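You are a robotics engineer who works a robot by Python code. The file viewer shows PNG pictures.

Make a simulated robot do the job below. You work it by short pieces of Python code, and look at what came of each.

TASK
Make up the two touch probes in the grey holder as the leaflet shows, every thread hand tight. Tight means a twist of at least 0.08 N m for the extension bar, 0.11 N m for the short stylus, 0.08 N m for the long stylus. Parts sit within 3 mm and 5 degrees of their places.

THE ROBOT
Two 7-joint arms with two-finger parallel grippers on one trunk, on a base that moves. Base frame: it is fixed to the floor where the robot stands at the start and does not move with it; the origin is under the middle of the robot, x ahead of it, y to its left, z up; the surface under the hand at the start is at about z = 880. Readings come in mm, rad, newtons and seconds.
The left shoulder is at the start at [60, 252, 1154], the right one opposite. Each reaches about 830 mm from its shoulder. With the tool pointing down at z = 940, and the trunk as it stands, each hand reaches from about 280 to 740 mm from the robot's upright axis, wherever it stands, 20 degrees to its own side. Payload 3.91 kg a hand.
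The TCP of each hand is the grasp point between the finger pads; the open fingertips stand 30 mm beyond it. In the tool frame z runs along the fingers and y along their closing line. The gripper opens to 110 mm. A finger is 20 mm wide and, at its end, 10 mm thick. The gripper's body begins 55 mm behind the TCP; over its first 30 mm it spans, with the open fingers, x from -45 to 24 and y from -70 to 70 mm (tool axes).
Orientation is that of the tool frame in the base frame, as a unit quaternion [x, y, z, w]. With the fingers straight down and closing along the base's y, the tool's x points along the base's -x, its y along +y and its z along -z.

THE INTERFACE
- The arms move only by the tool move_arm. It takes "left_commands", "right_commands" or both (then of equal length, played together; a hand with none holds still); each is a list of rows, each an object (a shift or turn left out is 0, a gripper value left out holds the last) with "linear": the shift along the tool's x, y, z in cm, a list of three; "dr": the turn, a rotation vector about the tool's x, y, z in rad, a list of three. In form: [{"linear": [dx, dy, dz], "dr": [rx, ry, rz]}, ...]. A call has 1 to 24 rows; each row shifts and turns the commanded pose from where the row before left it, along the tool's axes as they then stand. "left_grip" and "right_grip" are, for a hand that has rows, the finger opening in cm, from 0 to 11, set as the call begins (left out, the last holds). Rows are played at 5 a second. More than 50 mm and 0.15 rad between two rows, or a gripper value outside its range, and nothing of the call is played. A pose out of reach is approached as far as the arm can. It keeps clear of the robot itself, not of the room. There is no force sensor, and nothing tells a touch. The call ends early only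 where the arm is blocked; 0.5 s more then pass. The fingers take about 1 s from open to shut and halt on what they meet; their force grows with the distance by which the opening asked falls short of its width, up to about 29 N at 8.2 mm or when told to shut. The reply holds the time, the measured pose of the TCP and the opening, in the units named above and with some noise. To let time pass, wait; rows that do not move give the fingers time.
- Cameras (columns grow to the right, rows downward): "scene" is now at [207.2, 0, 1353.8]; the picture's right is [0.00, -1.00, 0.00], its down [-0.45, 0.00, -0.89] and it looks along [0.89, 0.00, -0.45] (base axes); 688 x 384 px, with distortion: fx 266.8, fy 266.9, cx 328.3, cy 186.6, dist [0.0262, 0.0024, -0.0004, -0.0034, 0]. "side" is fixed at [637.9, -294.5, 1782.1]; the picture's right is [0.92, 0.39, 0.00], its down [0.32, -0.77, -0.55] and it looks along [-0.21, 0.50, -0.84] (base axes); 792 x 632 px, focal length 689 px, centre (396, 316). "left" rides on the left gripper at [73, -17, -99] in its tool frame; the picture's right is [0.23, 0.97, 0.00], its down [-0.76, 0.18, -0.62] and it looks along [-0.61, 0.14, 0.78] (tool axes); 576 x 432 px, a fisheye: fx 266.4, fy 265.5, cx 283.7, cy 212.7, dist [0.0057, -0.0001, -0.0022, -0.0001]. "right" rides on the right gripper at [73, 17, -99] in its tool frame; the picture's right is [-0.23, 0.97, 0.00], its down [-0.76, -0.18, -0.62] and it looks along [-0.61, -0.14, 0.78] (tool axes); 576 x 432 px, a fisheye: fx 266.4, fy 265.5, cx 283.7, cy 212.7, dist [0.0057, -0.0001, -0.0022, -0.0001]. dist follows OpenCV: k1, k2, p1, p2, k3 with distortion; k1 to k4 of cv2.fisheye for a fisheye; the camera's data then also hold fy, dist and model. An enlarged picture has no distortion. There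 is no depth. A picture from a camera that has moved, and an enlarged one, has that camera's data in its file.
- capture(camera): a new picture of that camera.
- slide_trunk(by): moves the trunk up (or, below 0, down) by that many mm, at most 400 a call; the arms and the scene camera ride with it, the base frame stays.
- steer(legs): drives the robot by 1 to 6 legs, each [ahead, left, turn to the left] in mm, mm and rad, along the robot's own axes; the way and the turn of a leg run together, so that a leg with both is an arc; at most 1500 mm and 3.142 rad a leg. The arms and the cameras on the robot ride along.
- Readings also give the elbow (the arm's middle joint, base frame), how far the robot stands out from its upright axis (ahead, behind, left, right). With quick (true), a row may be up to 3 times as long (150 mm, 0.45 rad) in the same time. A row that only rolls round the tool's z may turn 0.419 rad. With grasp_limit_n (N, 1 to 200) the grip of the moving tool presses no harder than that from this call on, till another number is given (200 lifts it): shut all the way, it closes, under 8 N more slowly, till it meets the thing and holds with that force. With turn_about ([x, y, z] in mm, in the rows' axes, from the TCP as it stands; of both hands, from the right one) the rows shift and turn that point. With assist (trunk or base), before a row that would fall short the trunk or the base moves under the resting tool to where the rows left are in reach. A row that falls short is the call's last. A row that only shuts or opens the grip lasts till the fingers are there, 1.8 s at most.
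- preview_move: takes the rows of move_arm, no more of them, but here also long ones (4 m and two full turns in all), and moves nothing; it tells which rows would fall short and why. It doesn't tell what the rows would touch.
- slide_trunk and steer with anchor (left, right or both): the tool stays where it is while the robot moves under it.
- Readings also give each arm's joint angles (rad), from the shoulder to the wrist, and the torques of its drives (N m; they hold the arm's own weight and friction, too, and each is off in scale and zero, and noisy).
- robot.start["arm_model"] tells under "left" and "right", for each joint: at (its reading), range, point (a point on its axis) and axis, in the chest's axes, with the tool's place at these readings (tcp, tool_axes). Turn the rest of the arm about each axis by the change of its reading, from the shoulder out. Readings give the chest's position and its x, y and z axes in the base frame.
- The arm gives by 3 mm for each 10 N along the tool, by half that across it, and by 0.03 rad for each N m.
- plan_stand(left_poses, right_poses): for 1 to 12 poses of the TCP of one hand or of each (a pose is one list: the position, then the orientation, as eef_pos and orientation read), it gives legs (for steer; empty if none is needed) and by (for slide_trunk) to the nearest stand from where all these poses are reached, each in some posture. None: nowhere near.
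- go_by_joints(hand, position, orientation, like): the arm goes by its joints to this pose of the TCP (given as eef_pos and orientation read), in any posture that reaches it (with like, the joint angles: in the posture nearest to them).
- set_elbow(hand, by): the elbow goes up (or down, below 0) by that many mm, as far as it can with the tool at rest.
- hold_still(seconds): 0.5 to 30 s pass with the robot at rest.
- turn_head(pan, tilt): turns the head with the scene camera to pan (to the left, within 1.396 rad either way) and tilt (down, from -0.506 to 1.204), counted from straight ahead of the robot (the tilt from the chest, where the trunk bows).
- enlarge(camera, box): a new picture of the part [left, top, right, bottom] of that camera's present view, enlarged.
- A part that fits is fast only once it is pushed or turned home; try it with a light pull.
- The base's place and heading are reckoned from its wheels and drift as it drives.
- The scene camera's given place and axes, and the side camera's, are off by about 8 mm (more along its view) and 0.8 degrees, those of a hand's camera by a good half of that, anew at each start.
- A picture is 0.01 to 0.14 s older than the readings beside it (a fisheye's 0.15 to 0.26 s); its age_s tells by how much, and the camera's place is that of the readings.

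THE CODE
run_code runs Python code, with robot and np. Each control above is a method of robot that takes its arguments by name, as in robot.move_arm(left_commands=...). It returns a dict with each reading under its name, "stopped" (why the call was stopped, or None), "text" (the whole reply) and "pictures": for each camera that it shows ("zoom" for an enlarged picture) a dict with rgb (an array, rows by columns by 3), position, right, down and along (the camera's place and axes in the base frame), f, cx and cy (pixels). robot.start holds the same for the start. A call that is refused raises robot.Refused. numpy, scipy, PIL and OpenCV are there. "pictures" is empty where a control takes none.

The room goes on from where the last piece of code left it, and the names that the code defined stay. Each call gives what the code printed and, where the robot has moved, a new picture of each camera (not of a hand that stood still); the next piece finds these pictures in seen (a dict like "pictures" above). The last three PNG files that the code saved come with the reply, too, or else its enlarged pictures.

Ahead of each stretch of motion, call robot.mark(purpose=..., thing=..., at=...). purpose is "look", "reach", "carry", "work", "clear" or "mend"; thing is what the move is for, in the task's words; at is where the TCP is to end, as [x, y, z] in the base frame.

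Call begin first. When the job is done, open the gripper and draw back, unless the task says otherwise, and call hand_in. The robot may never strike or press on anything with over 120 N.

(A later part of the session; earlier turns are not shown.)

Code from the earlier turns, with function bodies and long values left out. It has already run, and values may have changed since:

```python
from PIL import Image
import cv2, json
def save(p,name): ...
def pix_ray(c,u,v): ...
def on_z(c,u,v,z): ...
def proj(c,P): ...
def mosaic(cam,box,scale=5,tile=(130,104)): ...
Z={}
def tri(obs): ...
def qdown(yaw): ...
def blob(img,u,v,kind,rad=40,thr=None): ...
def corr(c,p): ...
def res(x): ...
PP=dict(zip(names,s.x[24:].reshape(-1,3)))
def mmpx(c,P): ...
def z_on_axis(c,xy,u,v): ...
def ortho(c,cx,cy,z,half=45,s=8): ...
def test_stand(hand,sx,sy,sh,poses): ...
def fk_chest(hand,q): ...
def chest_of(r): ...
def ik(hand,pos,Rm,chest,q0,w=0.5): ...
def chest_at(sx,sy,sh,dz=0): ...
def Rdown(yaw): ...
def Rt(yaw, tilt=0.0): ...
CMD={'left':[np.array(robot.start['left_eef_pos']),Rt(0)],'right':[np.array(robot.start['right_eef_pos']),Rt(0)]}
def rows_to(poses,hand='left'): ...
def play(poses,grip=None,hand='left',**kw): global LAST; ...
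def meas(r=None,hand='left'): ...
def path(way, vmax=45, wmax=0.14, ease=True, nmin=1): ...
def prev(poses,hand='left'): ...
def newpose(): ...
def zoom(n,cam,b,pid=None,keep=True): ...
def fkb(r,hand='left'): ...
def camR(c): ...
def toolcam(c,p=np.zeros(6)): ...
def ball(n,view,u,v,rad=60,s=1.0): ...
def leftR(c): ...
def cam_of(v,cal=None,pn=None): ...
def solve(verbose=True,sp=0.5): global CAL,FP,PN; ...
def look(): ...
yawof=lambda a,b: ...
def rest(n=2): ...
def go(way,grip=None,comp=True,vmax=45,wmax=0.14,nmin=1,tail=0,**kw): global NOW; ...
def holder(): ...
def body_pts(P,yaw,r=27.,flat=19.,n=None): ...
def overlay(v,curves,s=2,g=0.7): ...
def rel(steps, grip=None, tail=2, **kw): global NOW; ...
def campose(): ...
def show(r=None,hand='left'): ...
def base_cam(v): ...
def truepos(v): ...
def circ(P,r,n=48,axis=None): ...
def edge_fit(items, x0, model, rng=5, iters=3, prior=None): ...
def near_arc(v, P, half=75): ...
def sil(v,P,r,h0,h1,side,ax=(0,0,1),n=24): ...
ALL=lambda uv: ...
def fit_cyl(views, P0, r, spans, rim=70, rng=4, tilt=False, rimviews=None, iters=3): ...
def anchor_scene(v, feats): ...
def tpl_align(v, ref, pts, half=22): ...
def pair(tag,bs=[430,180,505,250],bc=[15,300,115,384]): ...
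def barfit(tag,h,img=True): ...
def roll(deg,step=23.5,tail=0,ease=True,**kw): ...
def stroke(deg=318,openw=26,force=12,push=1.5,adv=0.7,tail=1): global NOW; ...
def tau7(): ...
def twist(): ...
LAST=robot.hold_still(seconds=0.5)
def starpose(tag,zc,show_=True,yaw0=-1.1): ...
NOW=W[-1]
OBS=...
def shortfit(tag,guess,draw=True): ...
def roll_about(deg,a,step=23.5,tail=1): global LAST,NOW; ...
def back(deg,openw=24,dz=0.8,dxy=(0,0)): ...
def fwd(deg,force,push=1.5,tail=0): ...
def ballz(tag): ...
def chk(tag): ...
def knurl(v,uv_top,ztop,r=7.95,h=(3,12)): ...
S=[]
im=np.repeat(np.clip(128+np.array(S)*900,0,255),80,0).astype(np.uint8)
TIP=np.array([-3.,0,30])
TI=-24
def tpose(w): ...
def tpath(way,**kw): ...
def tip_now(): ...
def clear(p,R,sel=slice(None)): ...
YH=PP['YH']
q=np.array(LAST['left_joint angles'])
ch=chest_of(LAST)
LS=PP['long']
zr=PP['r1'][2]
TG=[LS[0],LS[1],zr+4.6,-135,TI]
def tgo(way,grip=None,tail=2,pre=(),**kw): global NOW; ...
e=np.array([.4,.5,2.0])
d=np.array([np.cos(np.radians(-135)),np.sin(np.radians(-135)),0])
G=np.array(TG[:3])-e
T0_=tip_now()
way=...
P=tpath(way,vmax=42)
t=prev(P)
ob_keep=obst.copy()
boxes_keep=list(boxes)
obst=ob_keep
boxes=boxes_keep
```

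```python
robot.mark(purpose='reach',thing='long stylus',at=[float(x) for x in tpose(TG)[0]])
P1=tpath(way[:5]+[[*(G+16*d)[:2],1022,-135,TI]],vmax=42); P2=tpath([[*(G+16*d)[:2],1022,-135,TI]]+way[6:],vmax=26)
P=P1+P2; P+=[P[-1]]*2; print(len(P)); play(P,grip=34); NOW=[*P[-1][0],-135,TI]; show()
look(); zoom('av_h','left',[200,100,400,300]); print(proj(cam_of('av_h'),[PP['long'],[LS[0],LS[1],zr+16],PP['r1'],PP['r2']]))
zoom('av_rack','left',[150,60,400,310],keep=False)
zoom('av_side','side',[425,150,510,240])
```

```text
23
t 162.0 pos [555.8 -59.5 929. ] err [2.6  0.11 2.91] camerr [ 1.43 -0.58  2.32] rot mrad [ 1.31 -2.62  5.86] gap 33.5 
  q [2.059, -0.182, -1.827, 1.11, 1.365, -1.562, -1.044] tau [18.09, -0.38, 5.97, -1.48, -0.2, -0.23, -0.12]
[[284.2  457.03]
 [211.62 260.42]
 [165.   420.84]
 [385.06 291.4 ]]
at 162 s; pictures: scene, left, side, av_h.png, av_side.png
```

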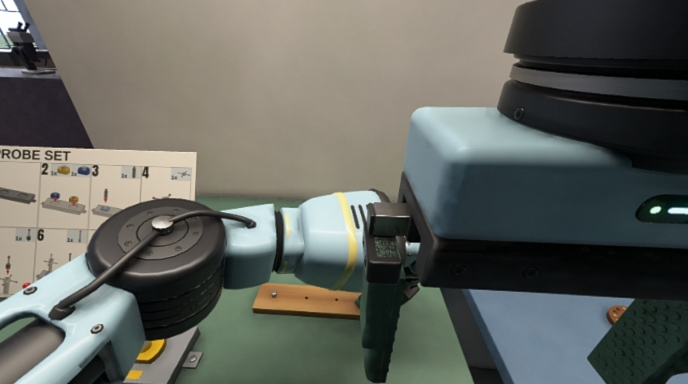

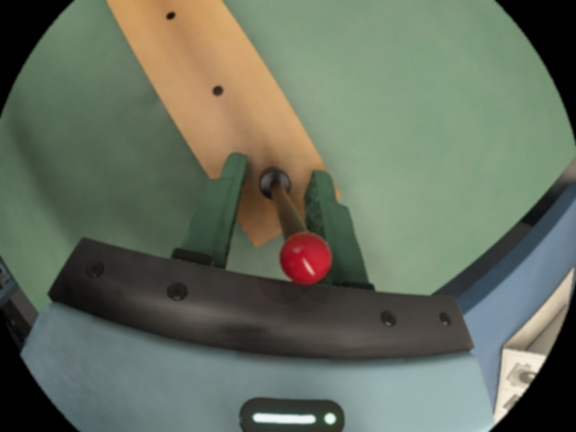

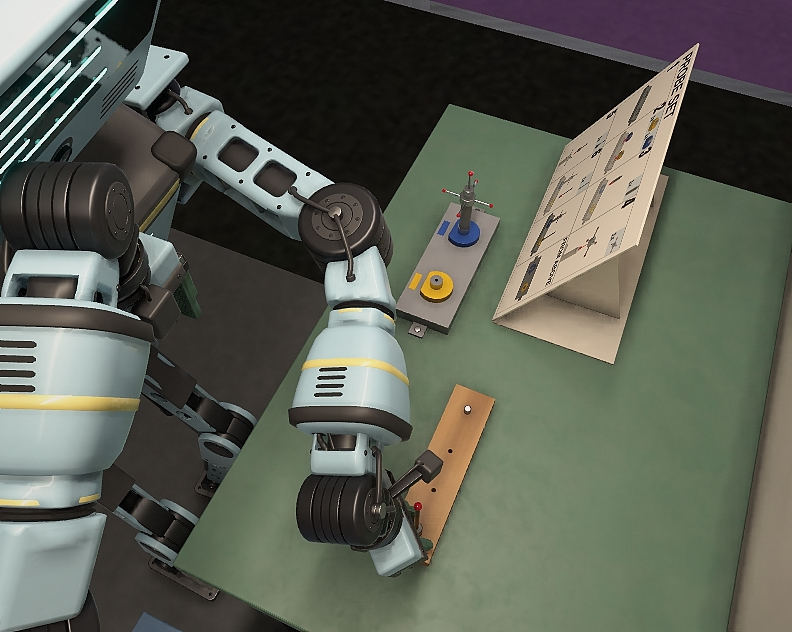

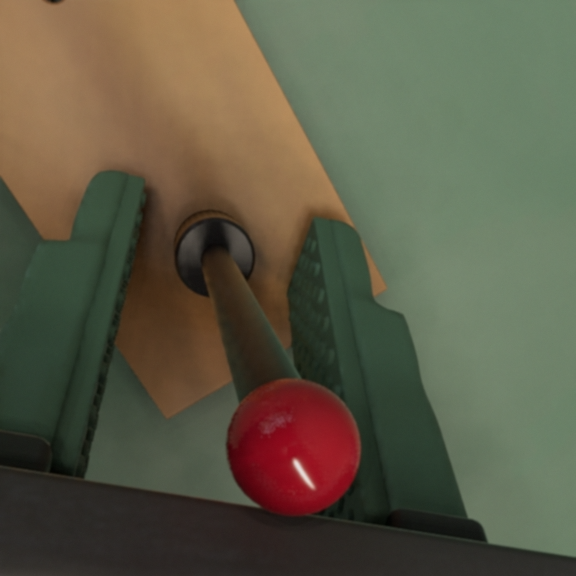

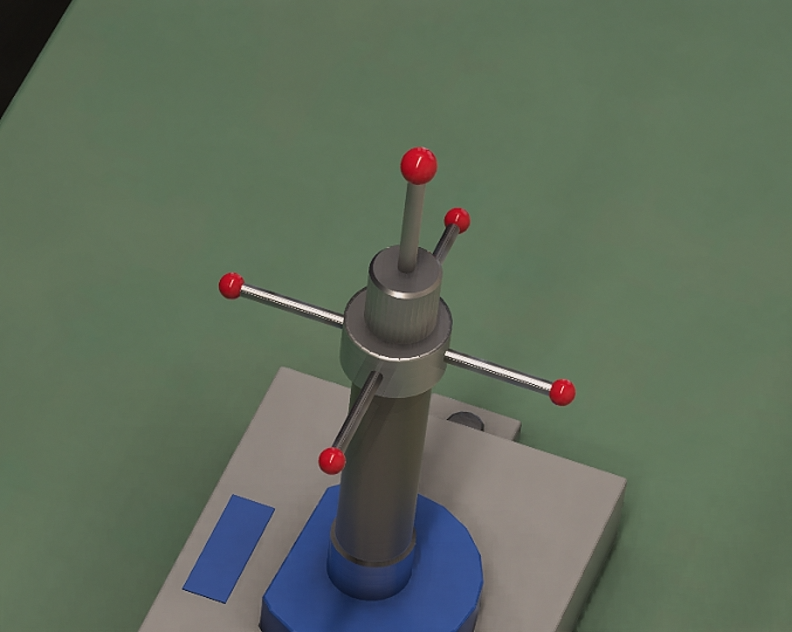

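```python
print(ball('long','av_h',294,447,rad=90,s=1.5))
OBS+=[['r1','av_h',167,417.5,1.5],['r2','av_h',387,289,1.5],['lk','av_h',214.8,256.5,1],['lk','rack2',313,380,2],['lk','b_rack',365,285,2],['lk','c_rack',262,376,2],['lk','ak_side',245,557,2]]
solve(False,sp=0.7); pt,Rtool=truepos('av_h'); LS=PP['long']; zr=PP['r1'][2]
print('true-cmd',pt-CMD['left'][0],'ball',LS,'knurl top',PP['lk'],'zr',zr)
Tw=pt+Rtool@TIP; print('tip point',Tw,'axis - tip',(PP['lk']-Tw)[:2],(LS-Tw)[:2],'above rack',Tw[2]-zr,'low corner',(pt+Rtool@[-10,0,30])[2]-zr)
print('in hand: knurl top',Rtool.T@(PP['lk']-pt),'ball',Rtool.T@(LS-pt))
K=PP['lk']; Image.fromarray(overlay('av_h',[(circ(K,7.4),(255,0,0)),(circ([K[0],K[1],zr+.5],7.9),(0,255,0))],5)[950:1600,750:1400]).save('o.png')
```

```text
(np.float64(292.7615993158007), np.float64(448.6276102914974), array([129.39, 138.13]))
true-cmd [ 1.48 -0.38  2.77] ball [560.46 -52.43 999.66] knurl top [560.6  -52.12 912.23] zr 894.812267703571
tip point [561.41 -53.22 900.25] axis - tip [-0.81  1.1 ] [-0.95  0.79] above rack 5.439477949674824 low corner 2.575638807765813
in hand: knurl top [ 2.1  -1.33 19.15] ball [ 37.57  -1.13 -60.75]
at 162 s; pictures: o.png
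```

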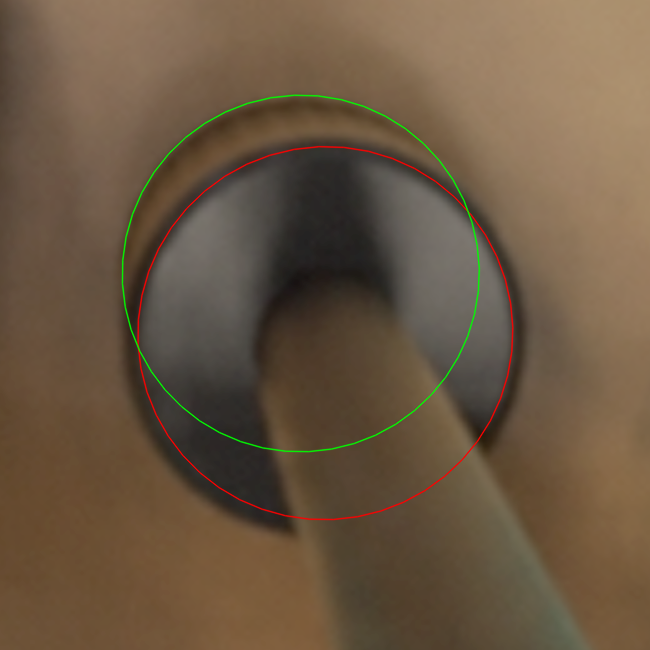

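```python
rel([(-.85,1.0,-.4),(-.85,1.0,-.6)],tail=0)
play(rest(2),grip=0,grasp_limit_n=20); print(LAST['left_finger_gap']); assert 13.5<LAST['left_finger_gap']<17.5
look(); zoom('aw_h','left',[200,100,400,300],keep=False)
YH=PP['YH']; e=np.array([-.3,0,1.0]); T0_=tip_now(); Y0=7
H=np.array([YH[0],YH[1],YH[2]+11.5+4.8])-e
pre=[tpose([T0_[0],T0_[1],T0_[2]+dz,-135,TI]) for dz in(5,15)]
way=[[T0_[0],T0_[1],T0_[2]+15,-135,TI],[T0_[0]-2,T0_[1]+5,940,-133,TI],[520,90,980,-85,TI],[465,265,978,-20,TI],[H[0],H[1]-2,953,Y0-2,TI],[*H,Y0,TI]]
P=pre+tpath(way,vmax=40,wmax=.147); t=prev(P); print(len(P),t,[round(clear(p,R)) for p,R in P]); assert 'every row' in t and min(clear(p,R) for p,R in P)>15
robot.mark(purpose='carry',thing='long stylus',at=[float(x) for x in tpose([YH[0],YH[1],YH[2]+8,Y0,TI])[0]])
tgo(way,pre=pre,vmax=40,wmax=.147); show()
look(); zoom('ax_h','left',[200,100,400,300]); zoom('ax_side','side',[395,225,480,310]); zoom('ax_scene','scene',[75,270,190,384])
```

```text
14.6
21 every row is in reach [294, 295, 296, 288, 277, 262, 246, 229, 204, 180, 159, 140, 126, 109, 94, 90, 89, 74, 60, 47, 32]
t 168.9 pos [459.1 312.5 968.6] err [-0.3   0.9   1.54] camerr [-2.55  1.08  0.56] rot mrad [-0.81  1.11  3.34] gap 14.6 
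  q [2.265, 0.887, -1.983, 1.635, 2.028, -1.642, 0.801] tau [15.84, -1.88, 6.83, -1.14, 0.34, -0.15, -0.24]
at 169 s; pictures: scene, left, side, ax_h.png, ax_side.png, ax_scene.png
```

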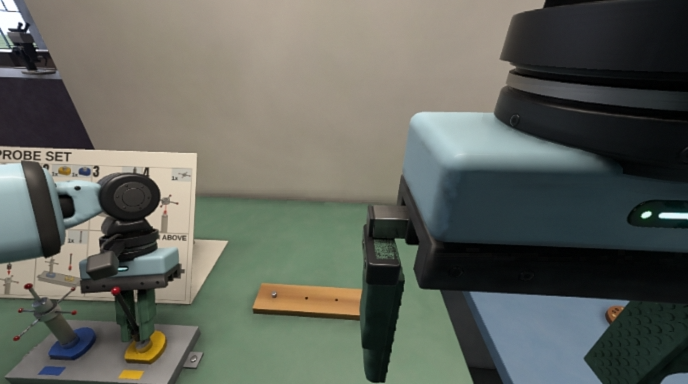

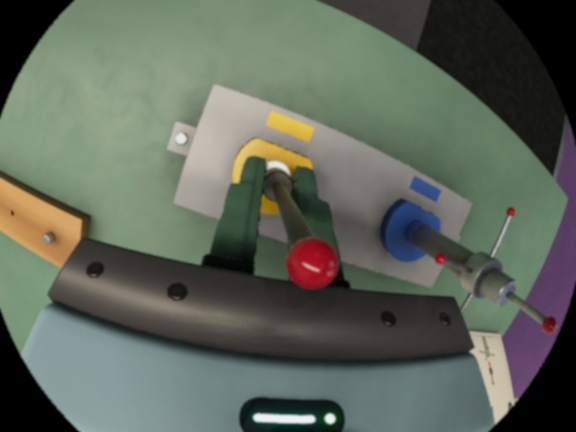

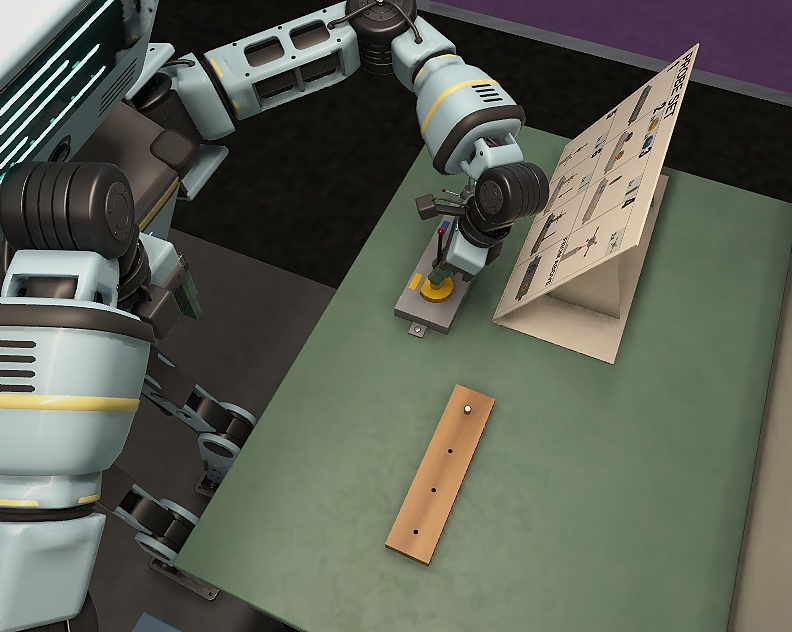

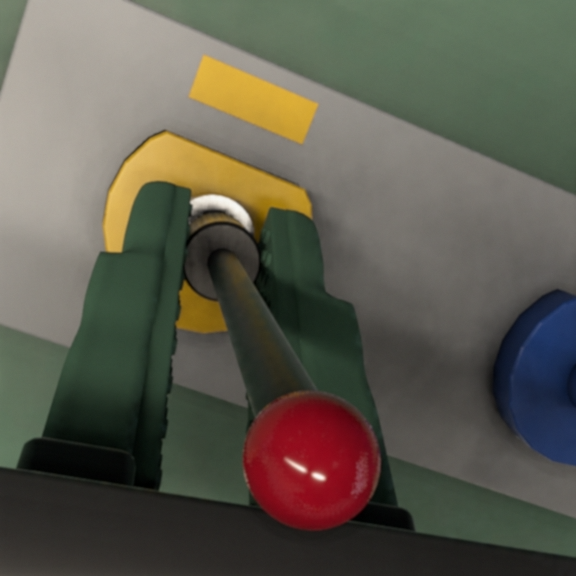

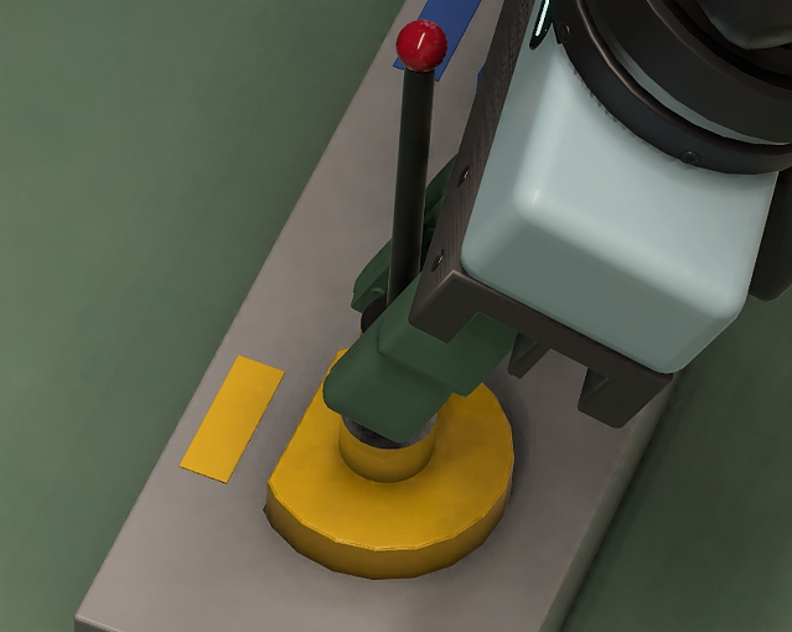

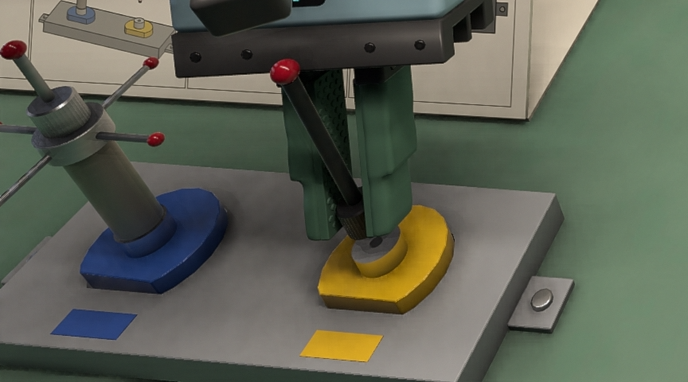

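```python
OBS+=[['Y3','ax_h',203.5,55,1],['Y4','ax_h',319,102,1],['Y1','ax_h',304,144,1],['Y2','ax_h',189,97.5,1],
['Y1','ax_scene',317,330.5,1],['Y2','ax_scene',383,335.5,1],['Y3','ax_scene',369,361.5,1],['Y4','ax_scene',300.5,356.5,1],['YH','ax_scene',376,242.5,1.5],['L1','ax_scene',51,334,1],['L3','ax_scene',138,314.5,1],['h2','ax_scene',555,194,1.5],
['Y4','ax_side',238.5,356,1],['Y1','ax_side',285,371,1],['Y2','ax_side',227,483,1],['Y3','ax_side',179,466,1]]
print(ball('xb','ax_h',312,460,rad=90,s=1.5),ball('xb','ax_side',421,45,rad=40,s=.7),ball('xb','ax_scene',285,71,rad=30,s=.7))
zoom('ax_h2','left',[250,150,305,205],keep=False); zoom('ax_sc2','scene',[120,318,168,362],keep=False)
solve(False,sp=0.7); pt,Rtool=truepos('ax_h'); YH=PP['YH']; print('true-cmd',pt-CMD['left'][0],'ball',PP['xb'],'YH',YH,'ball in hand',Rtool.T@(PP['xb']-pt))
c=cam_of('ax_h2'); zk=PP['xb'][2]-87.4; K0=on_z(cam_of('ax_h'),222,261,zk)
def fitdisc(v,P0,r,sel,rng=6):
    x,e,n=edge_fit([(v,0,sel)],[P0[0],P0[1],r],lambda x:[circ([x[0],x[1],P0[2]],x[2],96)],rng=rng,prior=lambda y:np.array([(y[2]-r)/0.03])); return np.array([x[0],x[1],P0[2]]),x[2],e
uvk=proj(c,K0)[0]
K,rk,e1=fitdisc('ax_h2',K0,7.4,lambda uv:(uv[:,1]<uvk[1]-30)|((uv[:,0]<uvk[0]-30)&(uv[:,1]>uvk[1]+50)))
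uvb=proj(c,YH)[0]; Bq,rb,e2=fitdisc('ax_h2',YH,9.95,lambda uv:(uv[:,1]<uvb[1]-50)&(uv[:,0]>uvb[0]-70))
axv=(PP['xb']-K)/87.4; tipL=K-axv*(17.4+7.5); print('knurl top',K,rk,e1,'boss',Bq,rb,e2,'lean mrad',1000*axv[:2],'tip-hole',tipL-YH,tipL-Bq)
kb=K-axv*17.4
cur=[(circ(K,rk),(255,0,0)),(circ(Bq,rb),(0,255,0))]
cur2=[(circ(K-axv*.5,7.9),(255,0,0)),(circ(kb+axv*.5,7.9),(255,0,0)),(circ(tipL,2),(255,255,0)),(circ(YH,2.75),(0,255,0)),(circ(YH,9.95),(0,255,0))]
Image.fromarray(np.hstack([overlay('ax_h2',cur,1.5,g=.5)[100:800,80:780],overlay('ax_sc2',cur2,2.5,g=.45)[100:800,450:1200]])).save('o.png')
```

```text
(np.float64(310.42802101576183), np.float64(463.5031873905429), array([131.8 , 137.96])) (np.float64(421.2920526572404), np.float64(45.05753291077523), array([50.42, 51.92])) (np.float64(284.9794168096055), np.float64(70.28473413379074), array([24.5 , 30.42]))
true-cmd [-0.01  0.19  0.67] ball [ 450.07  310.64 1040.19] YH [449.6  310.51 923.24] ball in hand [ 38.09  -0.05 -62.34]
knurl top [450.36 310.68 952.79] 7.254156156920167 0.007979050076263717 boss [449.48 310.25 923.24] 9.950247128096171 0.02549389569948299 lean mrad [-3.3  -0.46] tip-hole [0.84 0.17 4.65] [0.96 0.43 4.65]
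at 169 s; pictures: o.png
```

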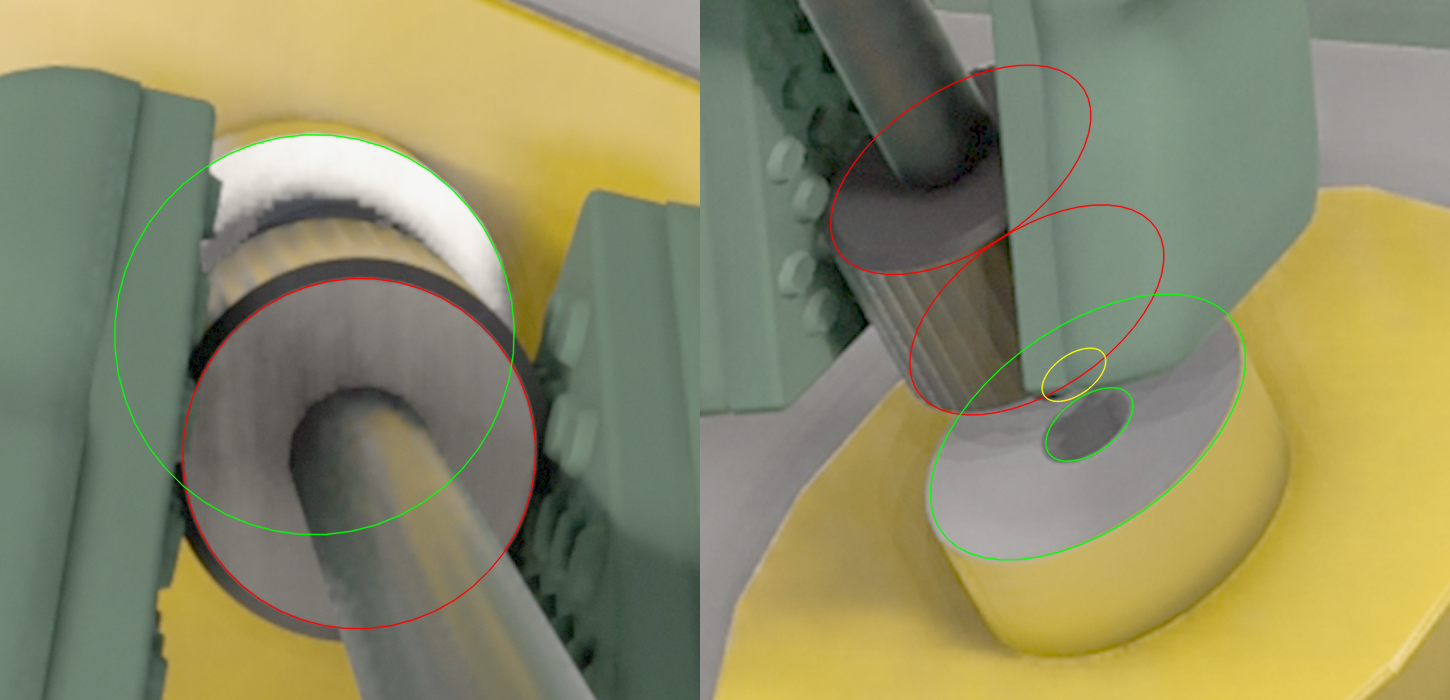

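```python
Kin=Rtool.T@(K-pt); Bin=Rtool.T@(PP['xb']-pt); ain=(Bin-Kin)/np.linalg.norm(Bin-Kin); print('in hand',Kin,np.degrees(np.arctan2(ain[0],-ain[2])),'axis at tip plane',Kin+ain*(30-Kin[2])/ain[2])
def pnp_left(v,ref='ax_h',pts=('Y1','Y2','Y3','Y4')):
    return tpl_align(v,ref,pts,half=14)
def longfit(tag,hguess,draw=True):
    look(); zoom(tag+'_h','left',[200,100,400,300],keep=False); zoom(tag+'_h2','left',[250,150,305,205],keep=False); zoom(tag+'_side','side',[395,225,480,310],keep=False); zoom(tag+'_scene','scene',[75,270,190,384],keep=False)
    tpl_align(tag+'_scene','ax_scene',['Y1','Y2','Y3','Y4','L1','L3']); ob=[]
    for v in(tag+'_side',tag+'_scene'):
        c=cam_of(v); u,w,d=blob(Z[v]['rgb'],*proj(c,YH+[0,0,hguess+104.8])[0],'red',rad=40); ob.append((c,u,w))
    Bl,err=tri(ob); out=[Bl-YH-[0,0,104.8]]
    n,_=pnp_left(tag+'_h'); v=tag+'_h2'; c=cam_of(v); p,R=truepos(v); K0=p+R@Kin; K0[2]=Bl[2]-87.4; uvk=proj(c,K0)[0]; uvb=proj(c,YH)[0]
    K,rk,e1=fitdisc(v,K0,7.27,lambda uv:(uv[:,1]<uvk[1]-30)|((uv[:,0]<uvk[0]-30)&(uv[:,1]>uvk[1]+50)),rng=8)
    Bq,rb,e2=fitdisc(v,YH,9.95,lambda uv:(uv[:,1]<uvb[1]-50)&(uv[:,0]>uvb[0]-70),rng=8)
    print('ball-based',out[0],err,'| knurl-boss',(K-Bq)[:2],'boss',(Bq-YH)[:2],n,round(e1,2),round(e2,2))
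    if draw: Image.fromarray(np.hstack([overlay(v,[(circ(K,rk),(255,0,0)),(circ(Bq,rb),(0,255,0))],1,g=.5)[:, 30:550],Z[tag+'_side']['rgb'][:576,200:650]])).save('o.png')
    return out[0]
rel([(-.9,-.35,-1.2),(-.9,-.35,-2.4),(-.9,-.35,-3.4)]); show(); longfit('ay',9)
```

```text
in hand [ 2.22  0.04 17.36] 24.233338086469917 axis at tip plane [-3.47  0.05 30.  ]
t 169.9 pos [458.9 311.7 965.9] err [0.4  0.45 2.24] camerr [-0.98 -0.09  2.68] rot mrad [-2.48 -0.97  2.53] gap 14.6 
  q [2.26, 0.887, -1.984, 1.639, 2.025, -1.637, 0.801] tau [16.04, -1.55, 6.56, -0.95, 0.45, -0.26, -0.19]
ball-based [-0.56 -0.3   9.38] [0.1, 0.1] | knurl-boss [ 0.19 -0.01] boss [-0.01 -0.13] 4 0.0 0.04
at 170 s; pictures: scene, left, side, o.png
```

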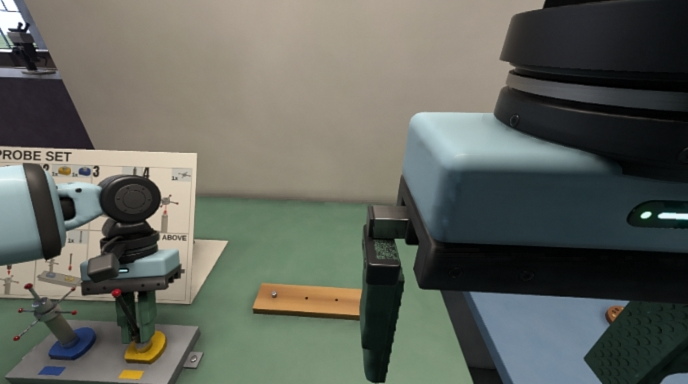

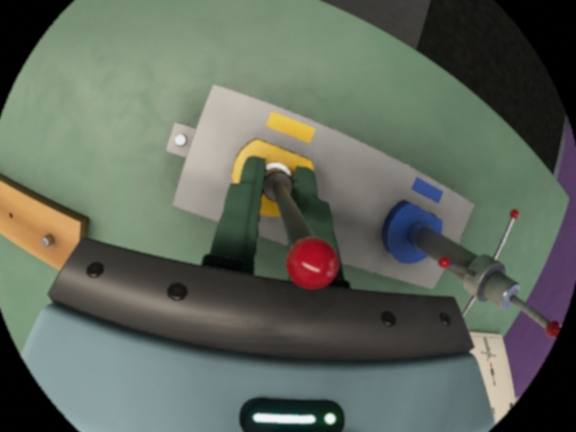

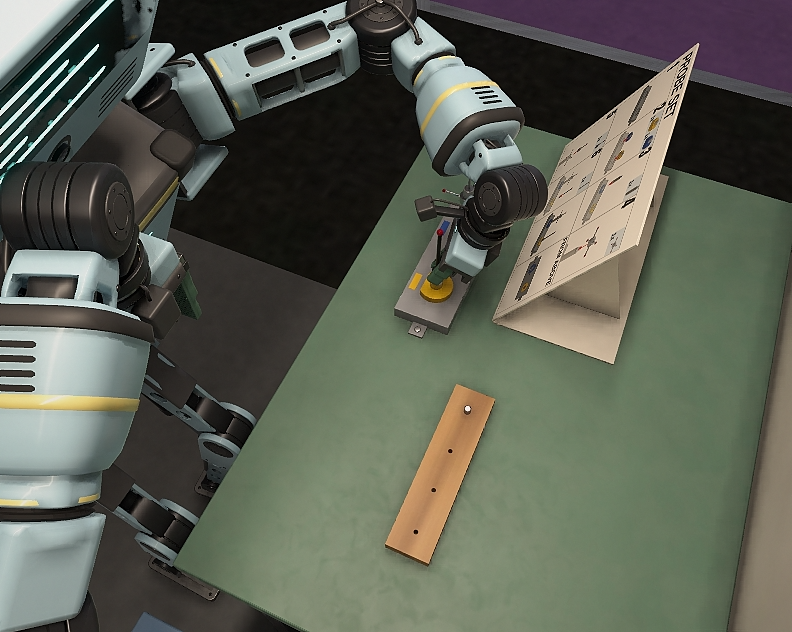

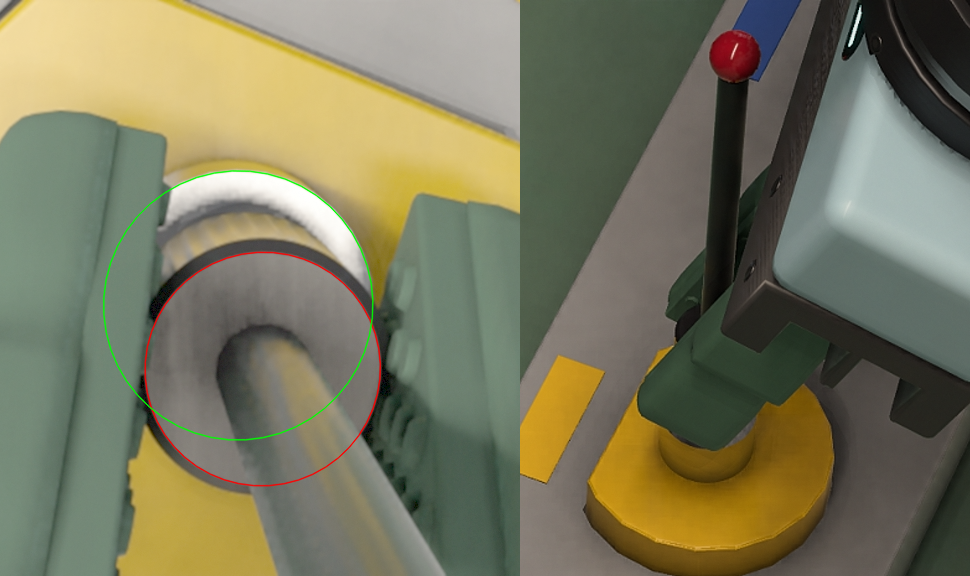

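```python
robot.mark(purpose='work',thing='long stylus',at=[float(x) for x in tpose([YH[0],YH[1],YH[2]+5,-90,TI])[0]])
rel([(-.3,0,-1.2),(-.35,0,-2.8),(-.35,0,-4.6),(-.35,0,-6.3),(-.35,0,-7.8)]); show(); longfit('az',3.4)
```

```text
t 171.4 pos [458.6 310.9 959. ] err [ 0.45 -0.35  3.14] camerr [-1.23  0.13  2.24] rot mrad [-0.56  2.37  2.42] gap 14.6 
  q [2.244, 0.883, -1.984, 1.634, 2.016, -1.628, 0.798] tau [14.41, -2.37, 5.78, -1.36, 0.14, 0.27, -0.18]
ball-based [-0.11 -0.45  3.11] [0.1, 0.1] | knurl-boss [0.11 0.12] boss [ 0.05 -0.21] 4 0.01 0.22
at 171 s; pictures: scene, left, side, o.png
```

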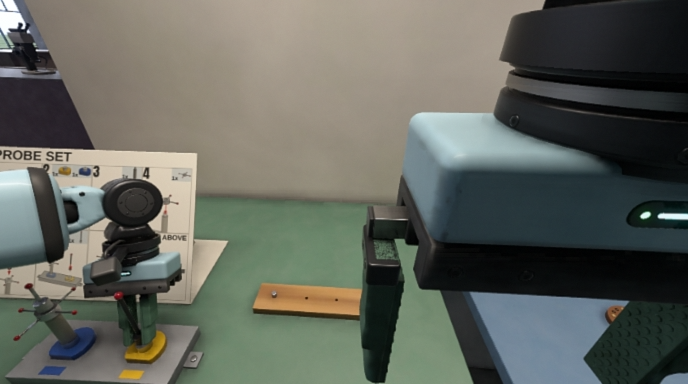

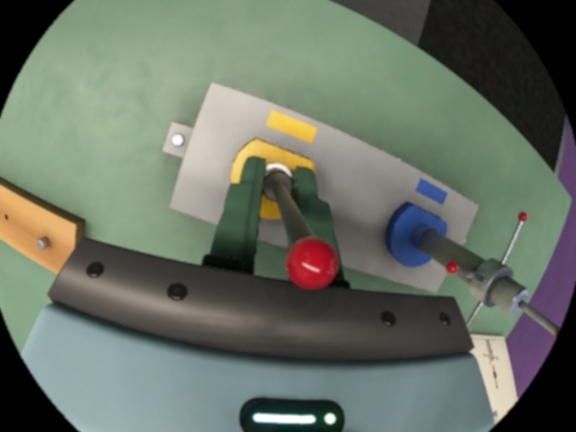

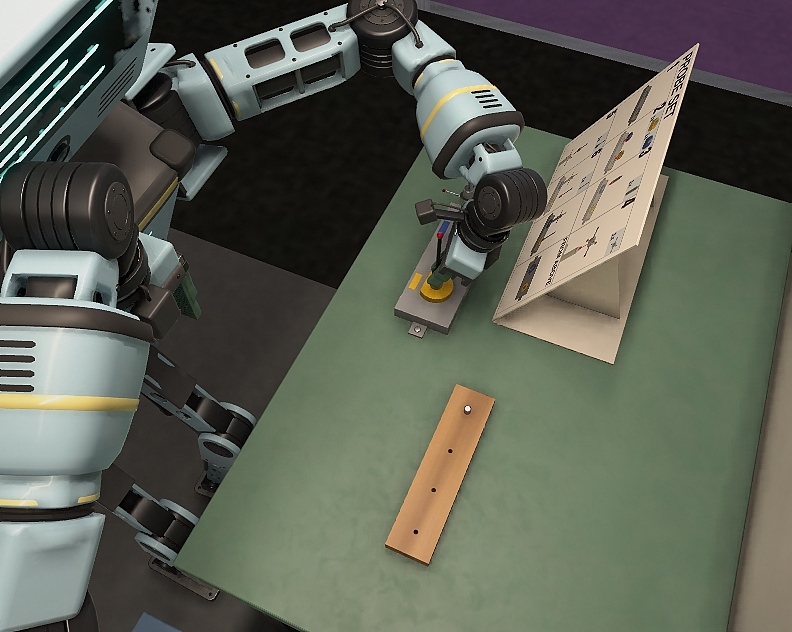

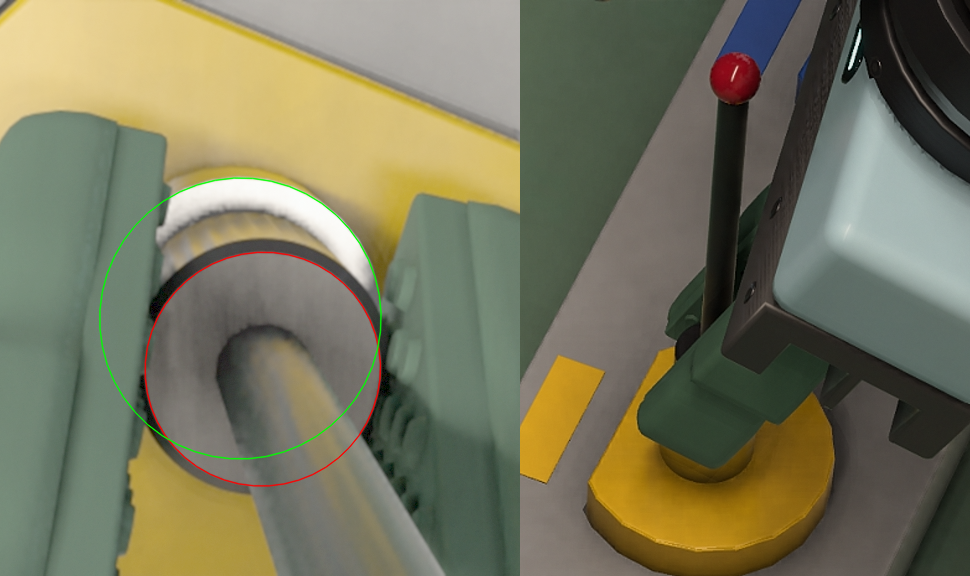

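```python
TIP=np.array([-3.45,0,30])
def cone(deg,dz0=0.,dz=0.,grip=None,lead=0,tail=0,dxy=(0,0),**kw):
    # swing about the upright through the fingertip point; dz0 is taken up in the first two rows, dz spread over the turn
    global NOW
    T=tip_now(); n=int(np.ceil(abs(deg)/8.5+0.6)); w=np.ones(n)
    if n>2: w[0]=w[-1]=.7
    s=np.cumsum(w)/w.sum(); P=[tpose(T)]*lead
    for i,f in enumerate(s):
        k=min(1,(i+1)/2); P.append(tpose([T[0]+k*dxy[0],T[1]+k*dxy[1],T[2]+k*dz0+f*dz,T[3]+f*deg,T[4]]))
    P+=[P[-1]]*tail; r=play(P,grip,**kw); NOW=[*P[-1][0],T[3]+deg,T[4]]; return r
def ballpos(tag,h):
    look(); zoom(tag+'_side','side',[395,225,480,310],keep=False); zoom(tag+'_scene','scene',[75,270,190,384],keep=False); n,_=tpl_align(tag+'_scene','ax_scene',['Y1','Y2','Y3','Y4','L1','L3']); ob=[]
    for v in(tag+'_side',tag+'_scene'):
        c=cam_of(v)
        try:
            u,w,d=blob(Z[v]['rgb'],*proj(c,YH+[0,0,h+104.8])[0],'red',rad=40)
            if d[0]>(46 if 'side' in v else 22): ob.append((c,u,w))
        except Exception: pass
    if len(ob)==2: B,err=tri(ob); return (B-YH-[0,0,104.8]).round(2),err
    if len(ob)==1: return 'one view',round(z_on_axis(ob[0][0],YH,*ob[0][1:])-YH[2]-104.8,2)
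T=tip_now(); print(T)
Pv=[tpose([T[0],T[1],T[2],T[3]-a,TI]) for a in np.linspace(8,190,23)]; print(prev(Pv),[round(clear(p,R)) for p,R in Pv])
cone(-190,dz=-.45,tail=1); show(); print(ballpos('ba',2.7)); zoom('ba_h','left',[200,100,400,300]); save(Z['ba_side'],'z1.png'); save(Z['ba_scene'],'z2.png')
```

```text
[np.float64(449.1661790890288), np.float64(310.14604641650243), np.float64(927.053897134577), 7, -24]
every row is in reach [26, 31, 39, 47, 56, 63, 67, 71, 74, 71, 70, 70, 69, 65, 60, 58, 57, 60, 54, 46, 37, 30, 26]
t 176.4 pos [442.  309.3 958. ] err [ 1.87 -1.32  2.59] camerr [1.61 0.5  2.96] rot mrad [-2.55 -1.39  3.06] gap 14.6 
  q [2.447, 1.244, -2.133, 2.323, 1.19, -1.157, -2.033] tau [8.25, -4.08, 4.85, 0.07, 0.05, 0.2, -0.19]
(array([-0.16, -1.03,  2.55]), [0.1, 0.1])
at 176 s; pictures: scene, left, side, ba_h.png, z1.png, z2.png
```

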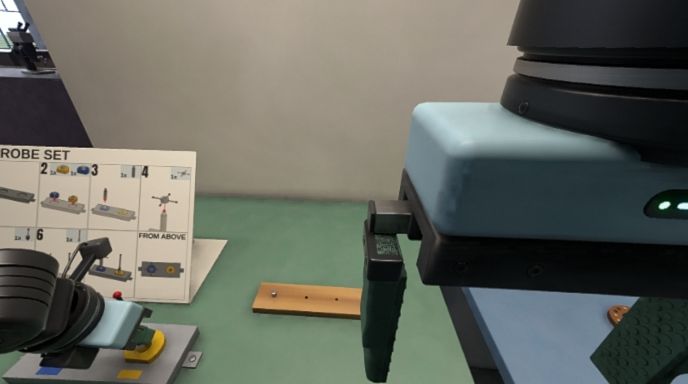

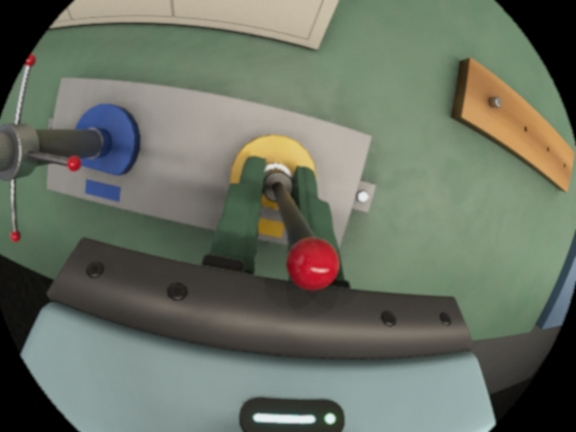

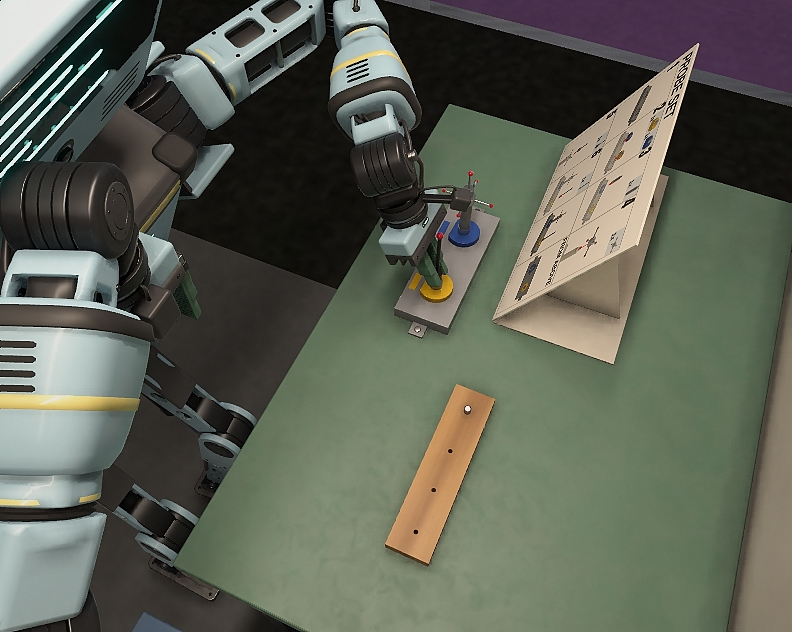

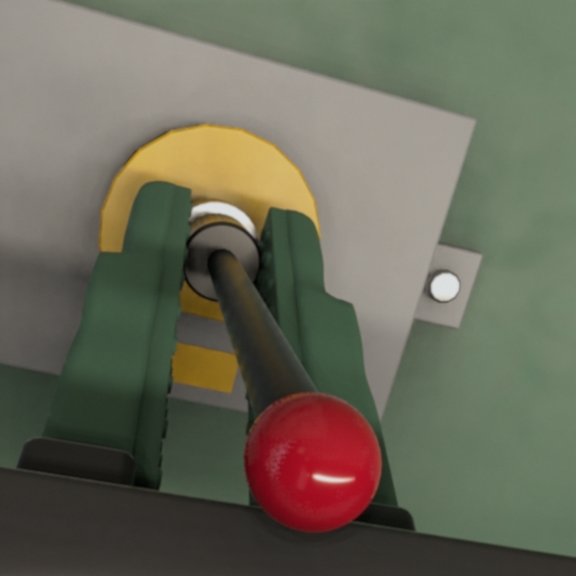

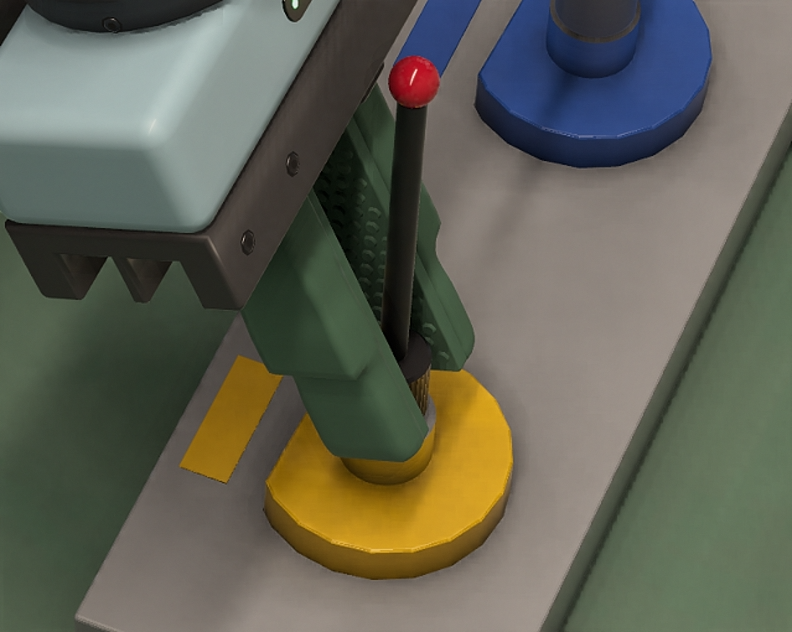

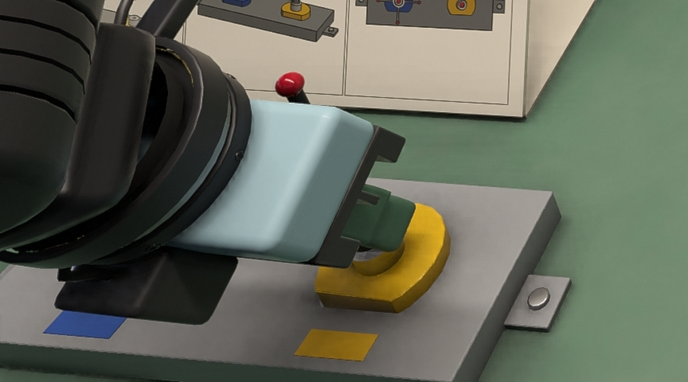

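```python
cone(190,dz0=1.9,grip=23,lead=1); show(); b=ballpos('bb',2.6); print(b)
assert np.abs(b[0][:2]).max()<2
cone(-190,dz0=-1.6,dz=-.42,grip=0,lead=1,grasp_limit_n=16); show(); print(ballpos('bc',2.2)); zoom('bc_h','left',[200,100,400,300]); save(Z['bb_side'],'z1.png'); save(Z['bc_side'],'z2.png')
```

```text
t 181.8 pos [457.9 311.8 959. ] err [-0.25  0.55  1.69] camerr [-0.53 -0.67  1.86] rot mrad [-1.2   2.87  9.62] gap 22.6 
  q [2.276, 0.885, -2.011, 1.641, 2.033, -1.62, 0.801] tau [15.36, -2.08, 6.39, -1.43, 0.4, -0.26, -0.23]
(array([ 0.06, -1.02,  2.74]), [0.1, 0.1])
t 187.5 pos [440.5 310.3 957.4] err [ 0.37 -0.32  2.11] camerr [ 0.85 -1.04  3.62] rot mrad [ 0.65 -5.37  0.25] gap 14.8 
  q [2.424, 1.244, -2.129, 2.321, 1.173, -1.152, -2.033] tau [8.4, -3.68, 4.7, 0.33, 0.48, 0.0, -0.24]
('one view', np.float64(1.32))
at 187 s; pictures: scene, side, bc_h.png, z1.png, z2.png
```

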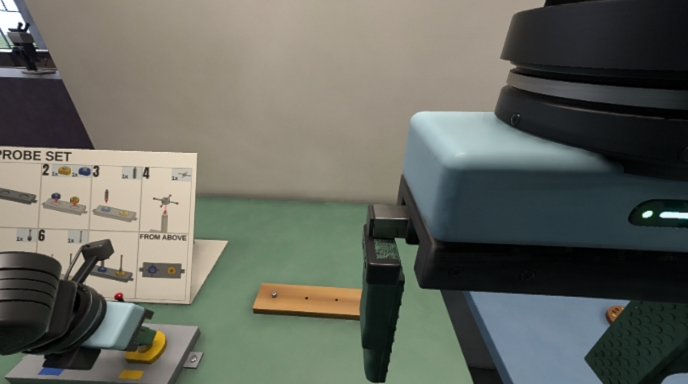

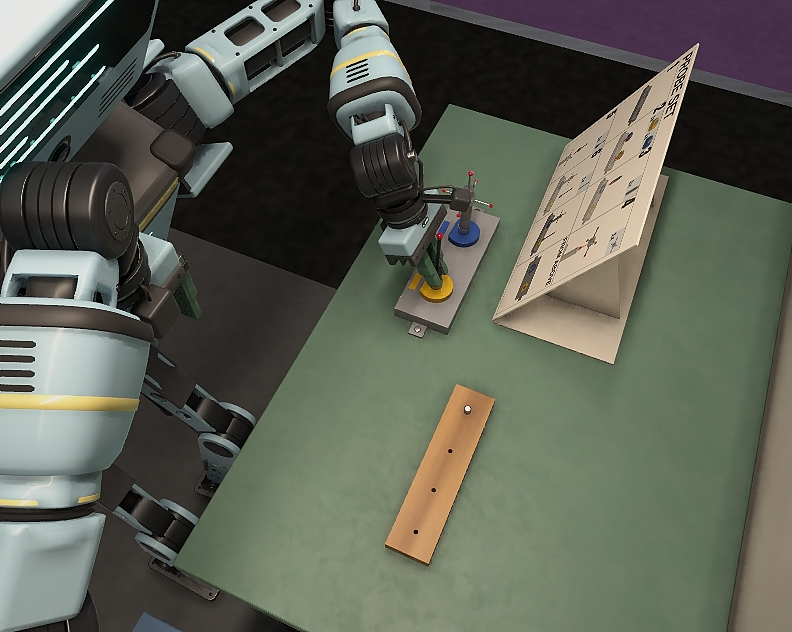

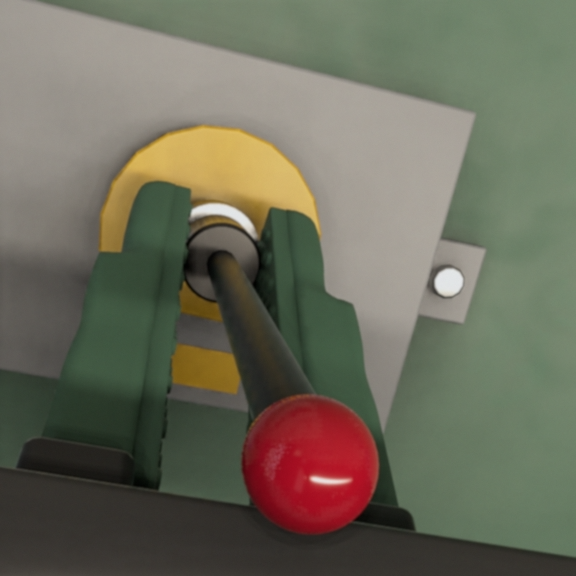

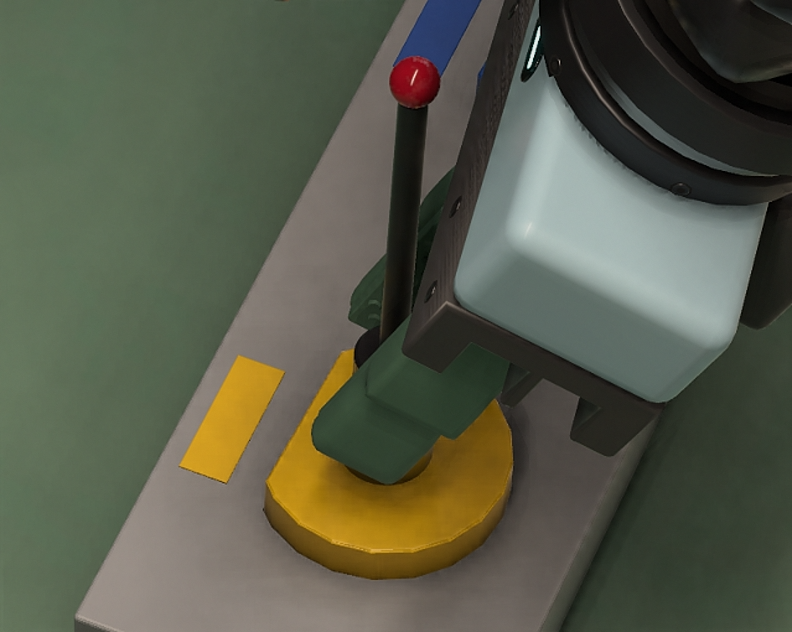

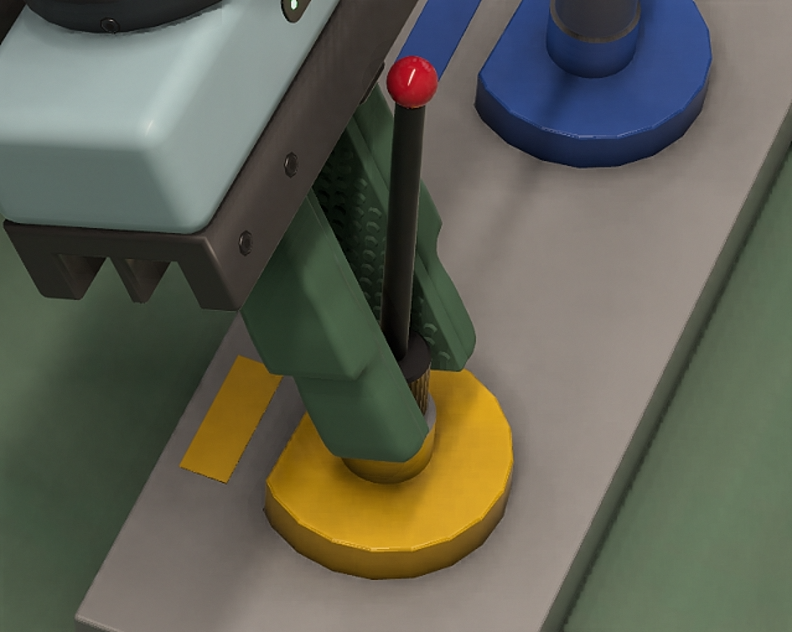

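```python
def cyc(tag,h,force=16):
    cone(190,dz0=1.6,grip=23,lead=1); b=ballpos(tag,h); print('open',b,'tau',tau7())
    if isinstance(b[0],np.ndarray): assert np.abs(b[0][:2]).max()<2
    cone(-190,dz0=-1.6,dz=-.42,grip=0,lead=1,grasp_limit_n=force); print('  end',LAST['t'],'tau',LAST['left_joint torques'],'gap',LAST['left_finger_gap'],'err',meas()[0]-CMD['left'][0])
cyc('bd',2.3); cyc('be',1.9); save(Z['be_side'],'z1.png')
```

```text
open (array([-0.03, -0.64,  2.32]), [0.1, 0.1]) tau -0.16
  end 198.7 tau [7.99, -3.2, 4.44, -0.31, 0.02, -0.22, -0.28] gap 15.0 err [2.27 1.28 2.63]
open (array([-0.13, -0.34,  1.82]), [0.2, 0.2]) tau -0.21
  end 209.8 tau [8.71, -2.82, 4.65, -0.89, -0.16, -0.4, -0.27] gap 15.2 err [0.87 0.78 2.95]
at 210 s; pictures: scene, side, z1.png
```

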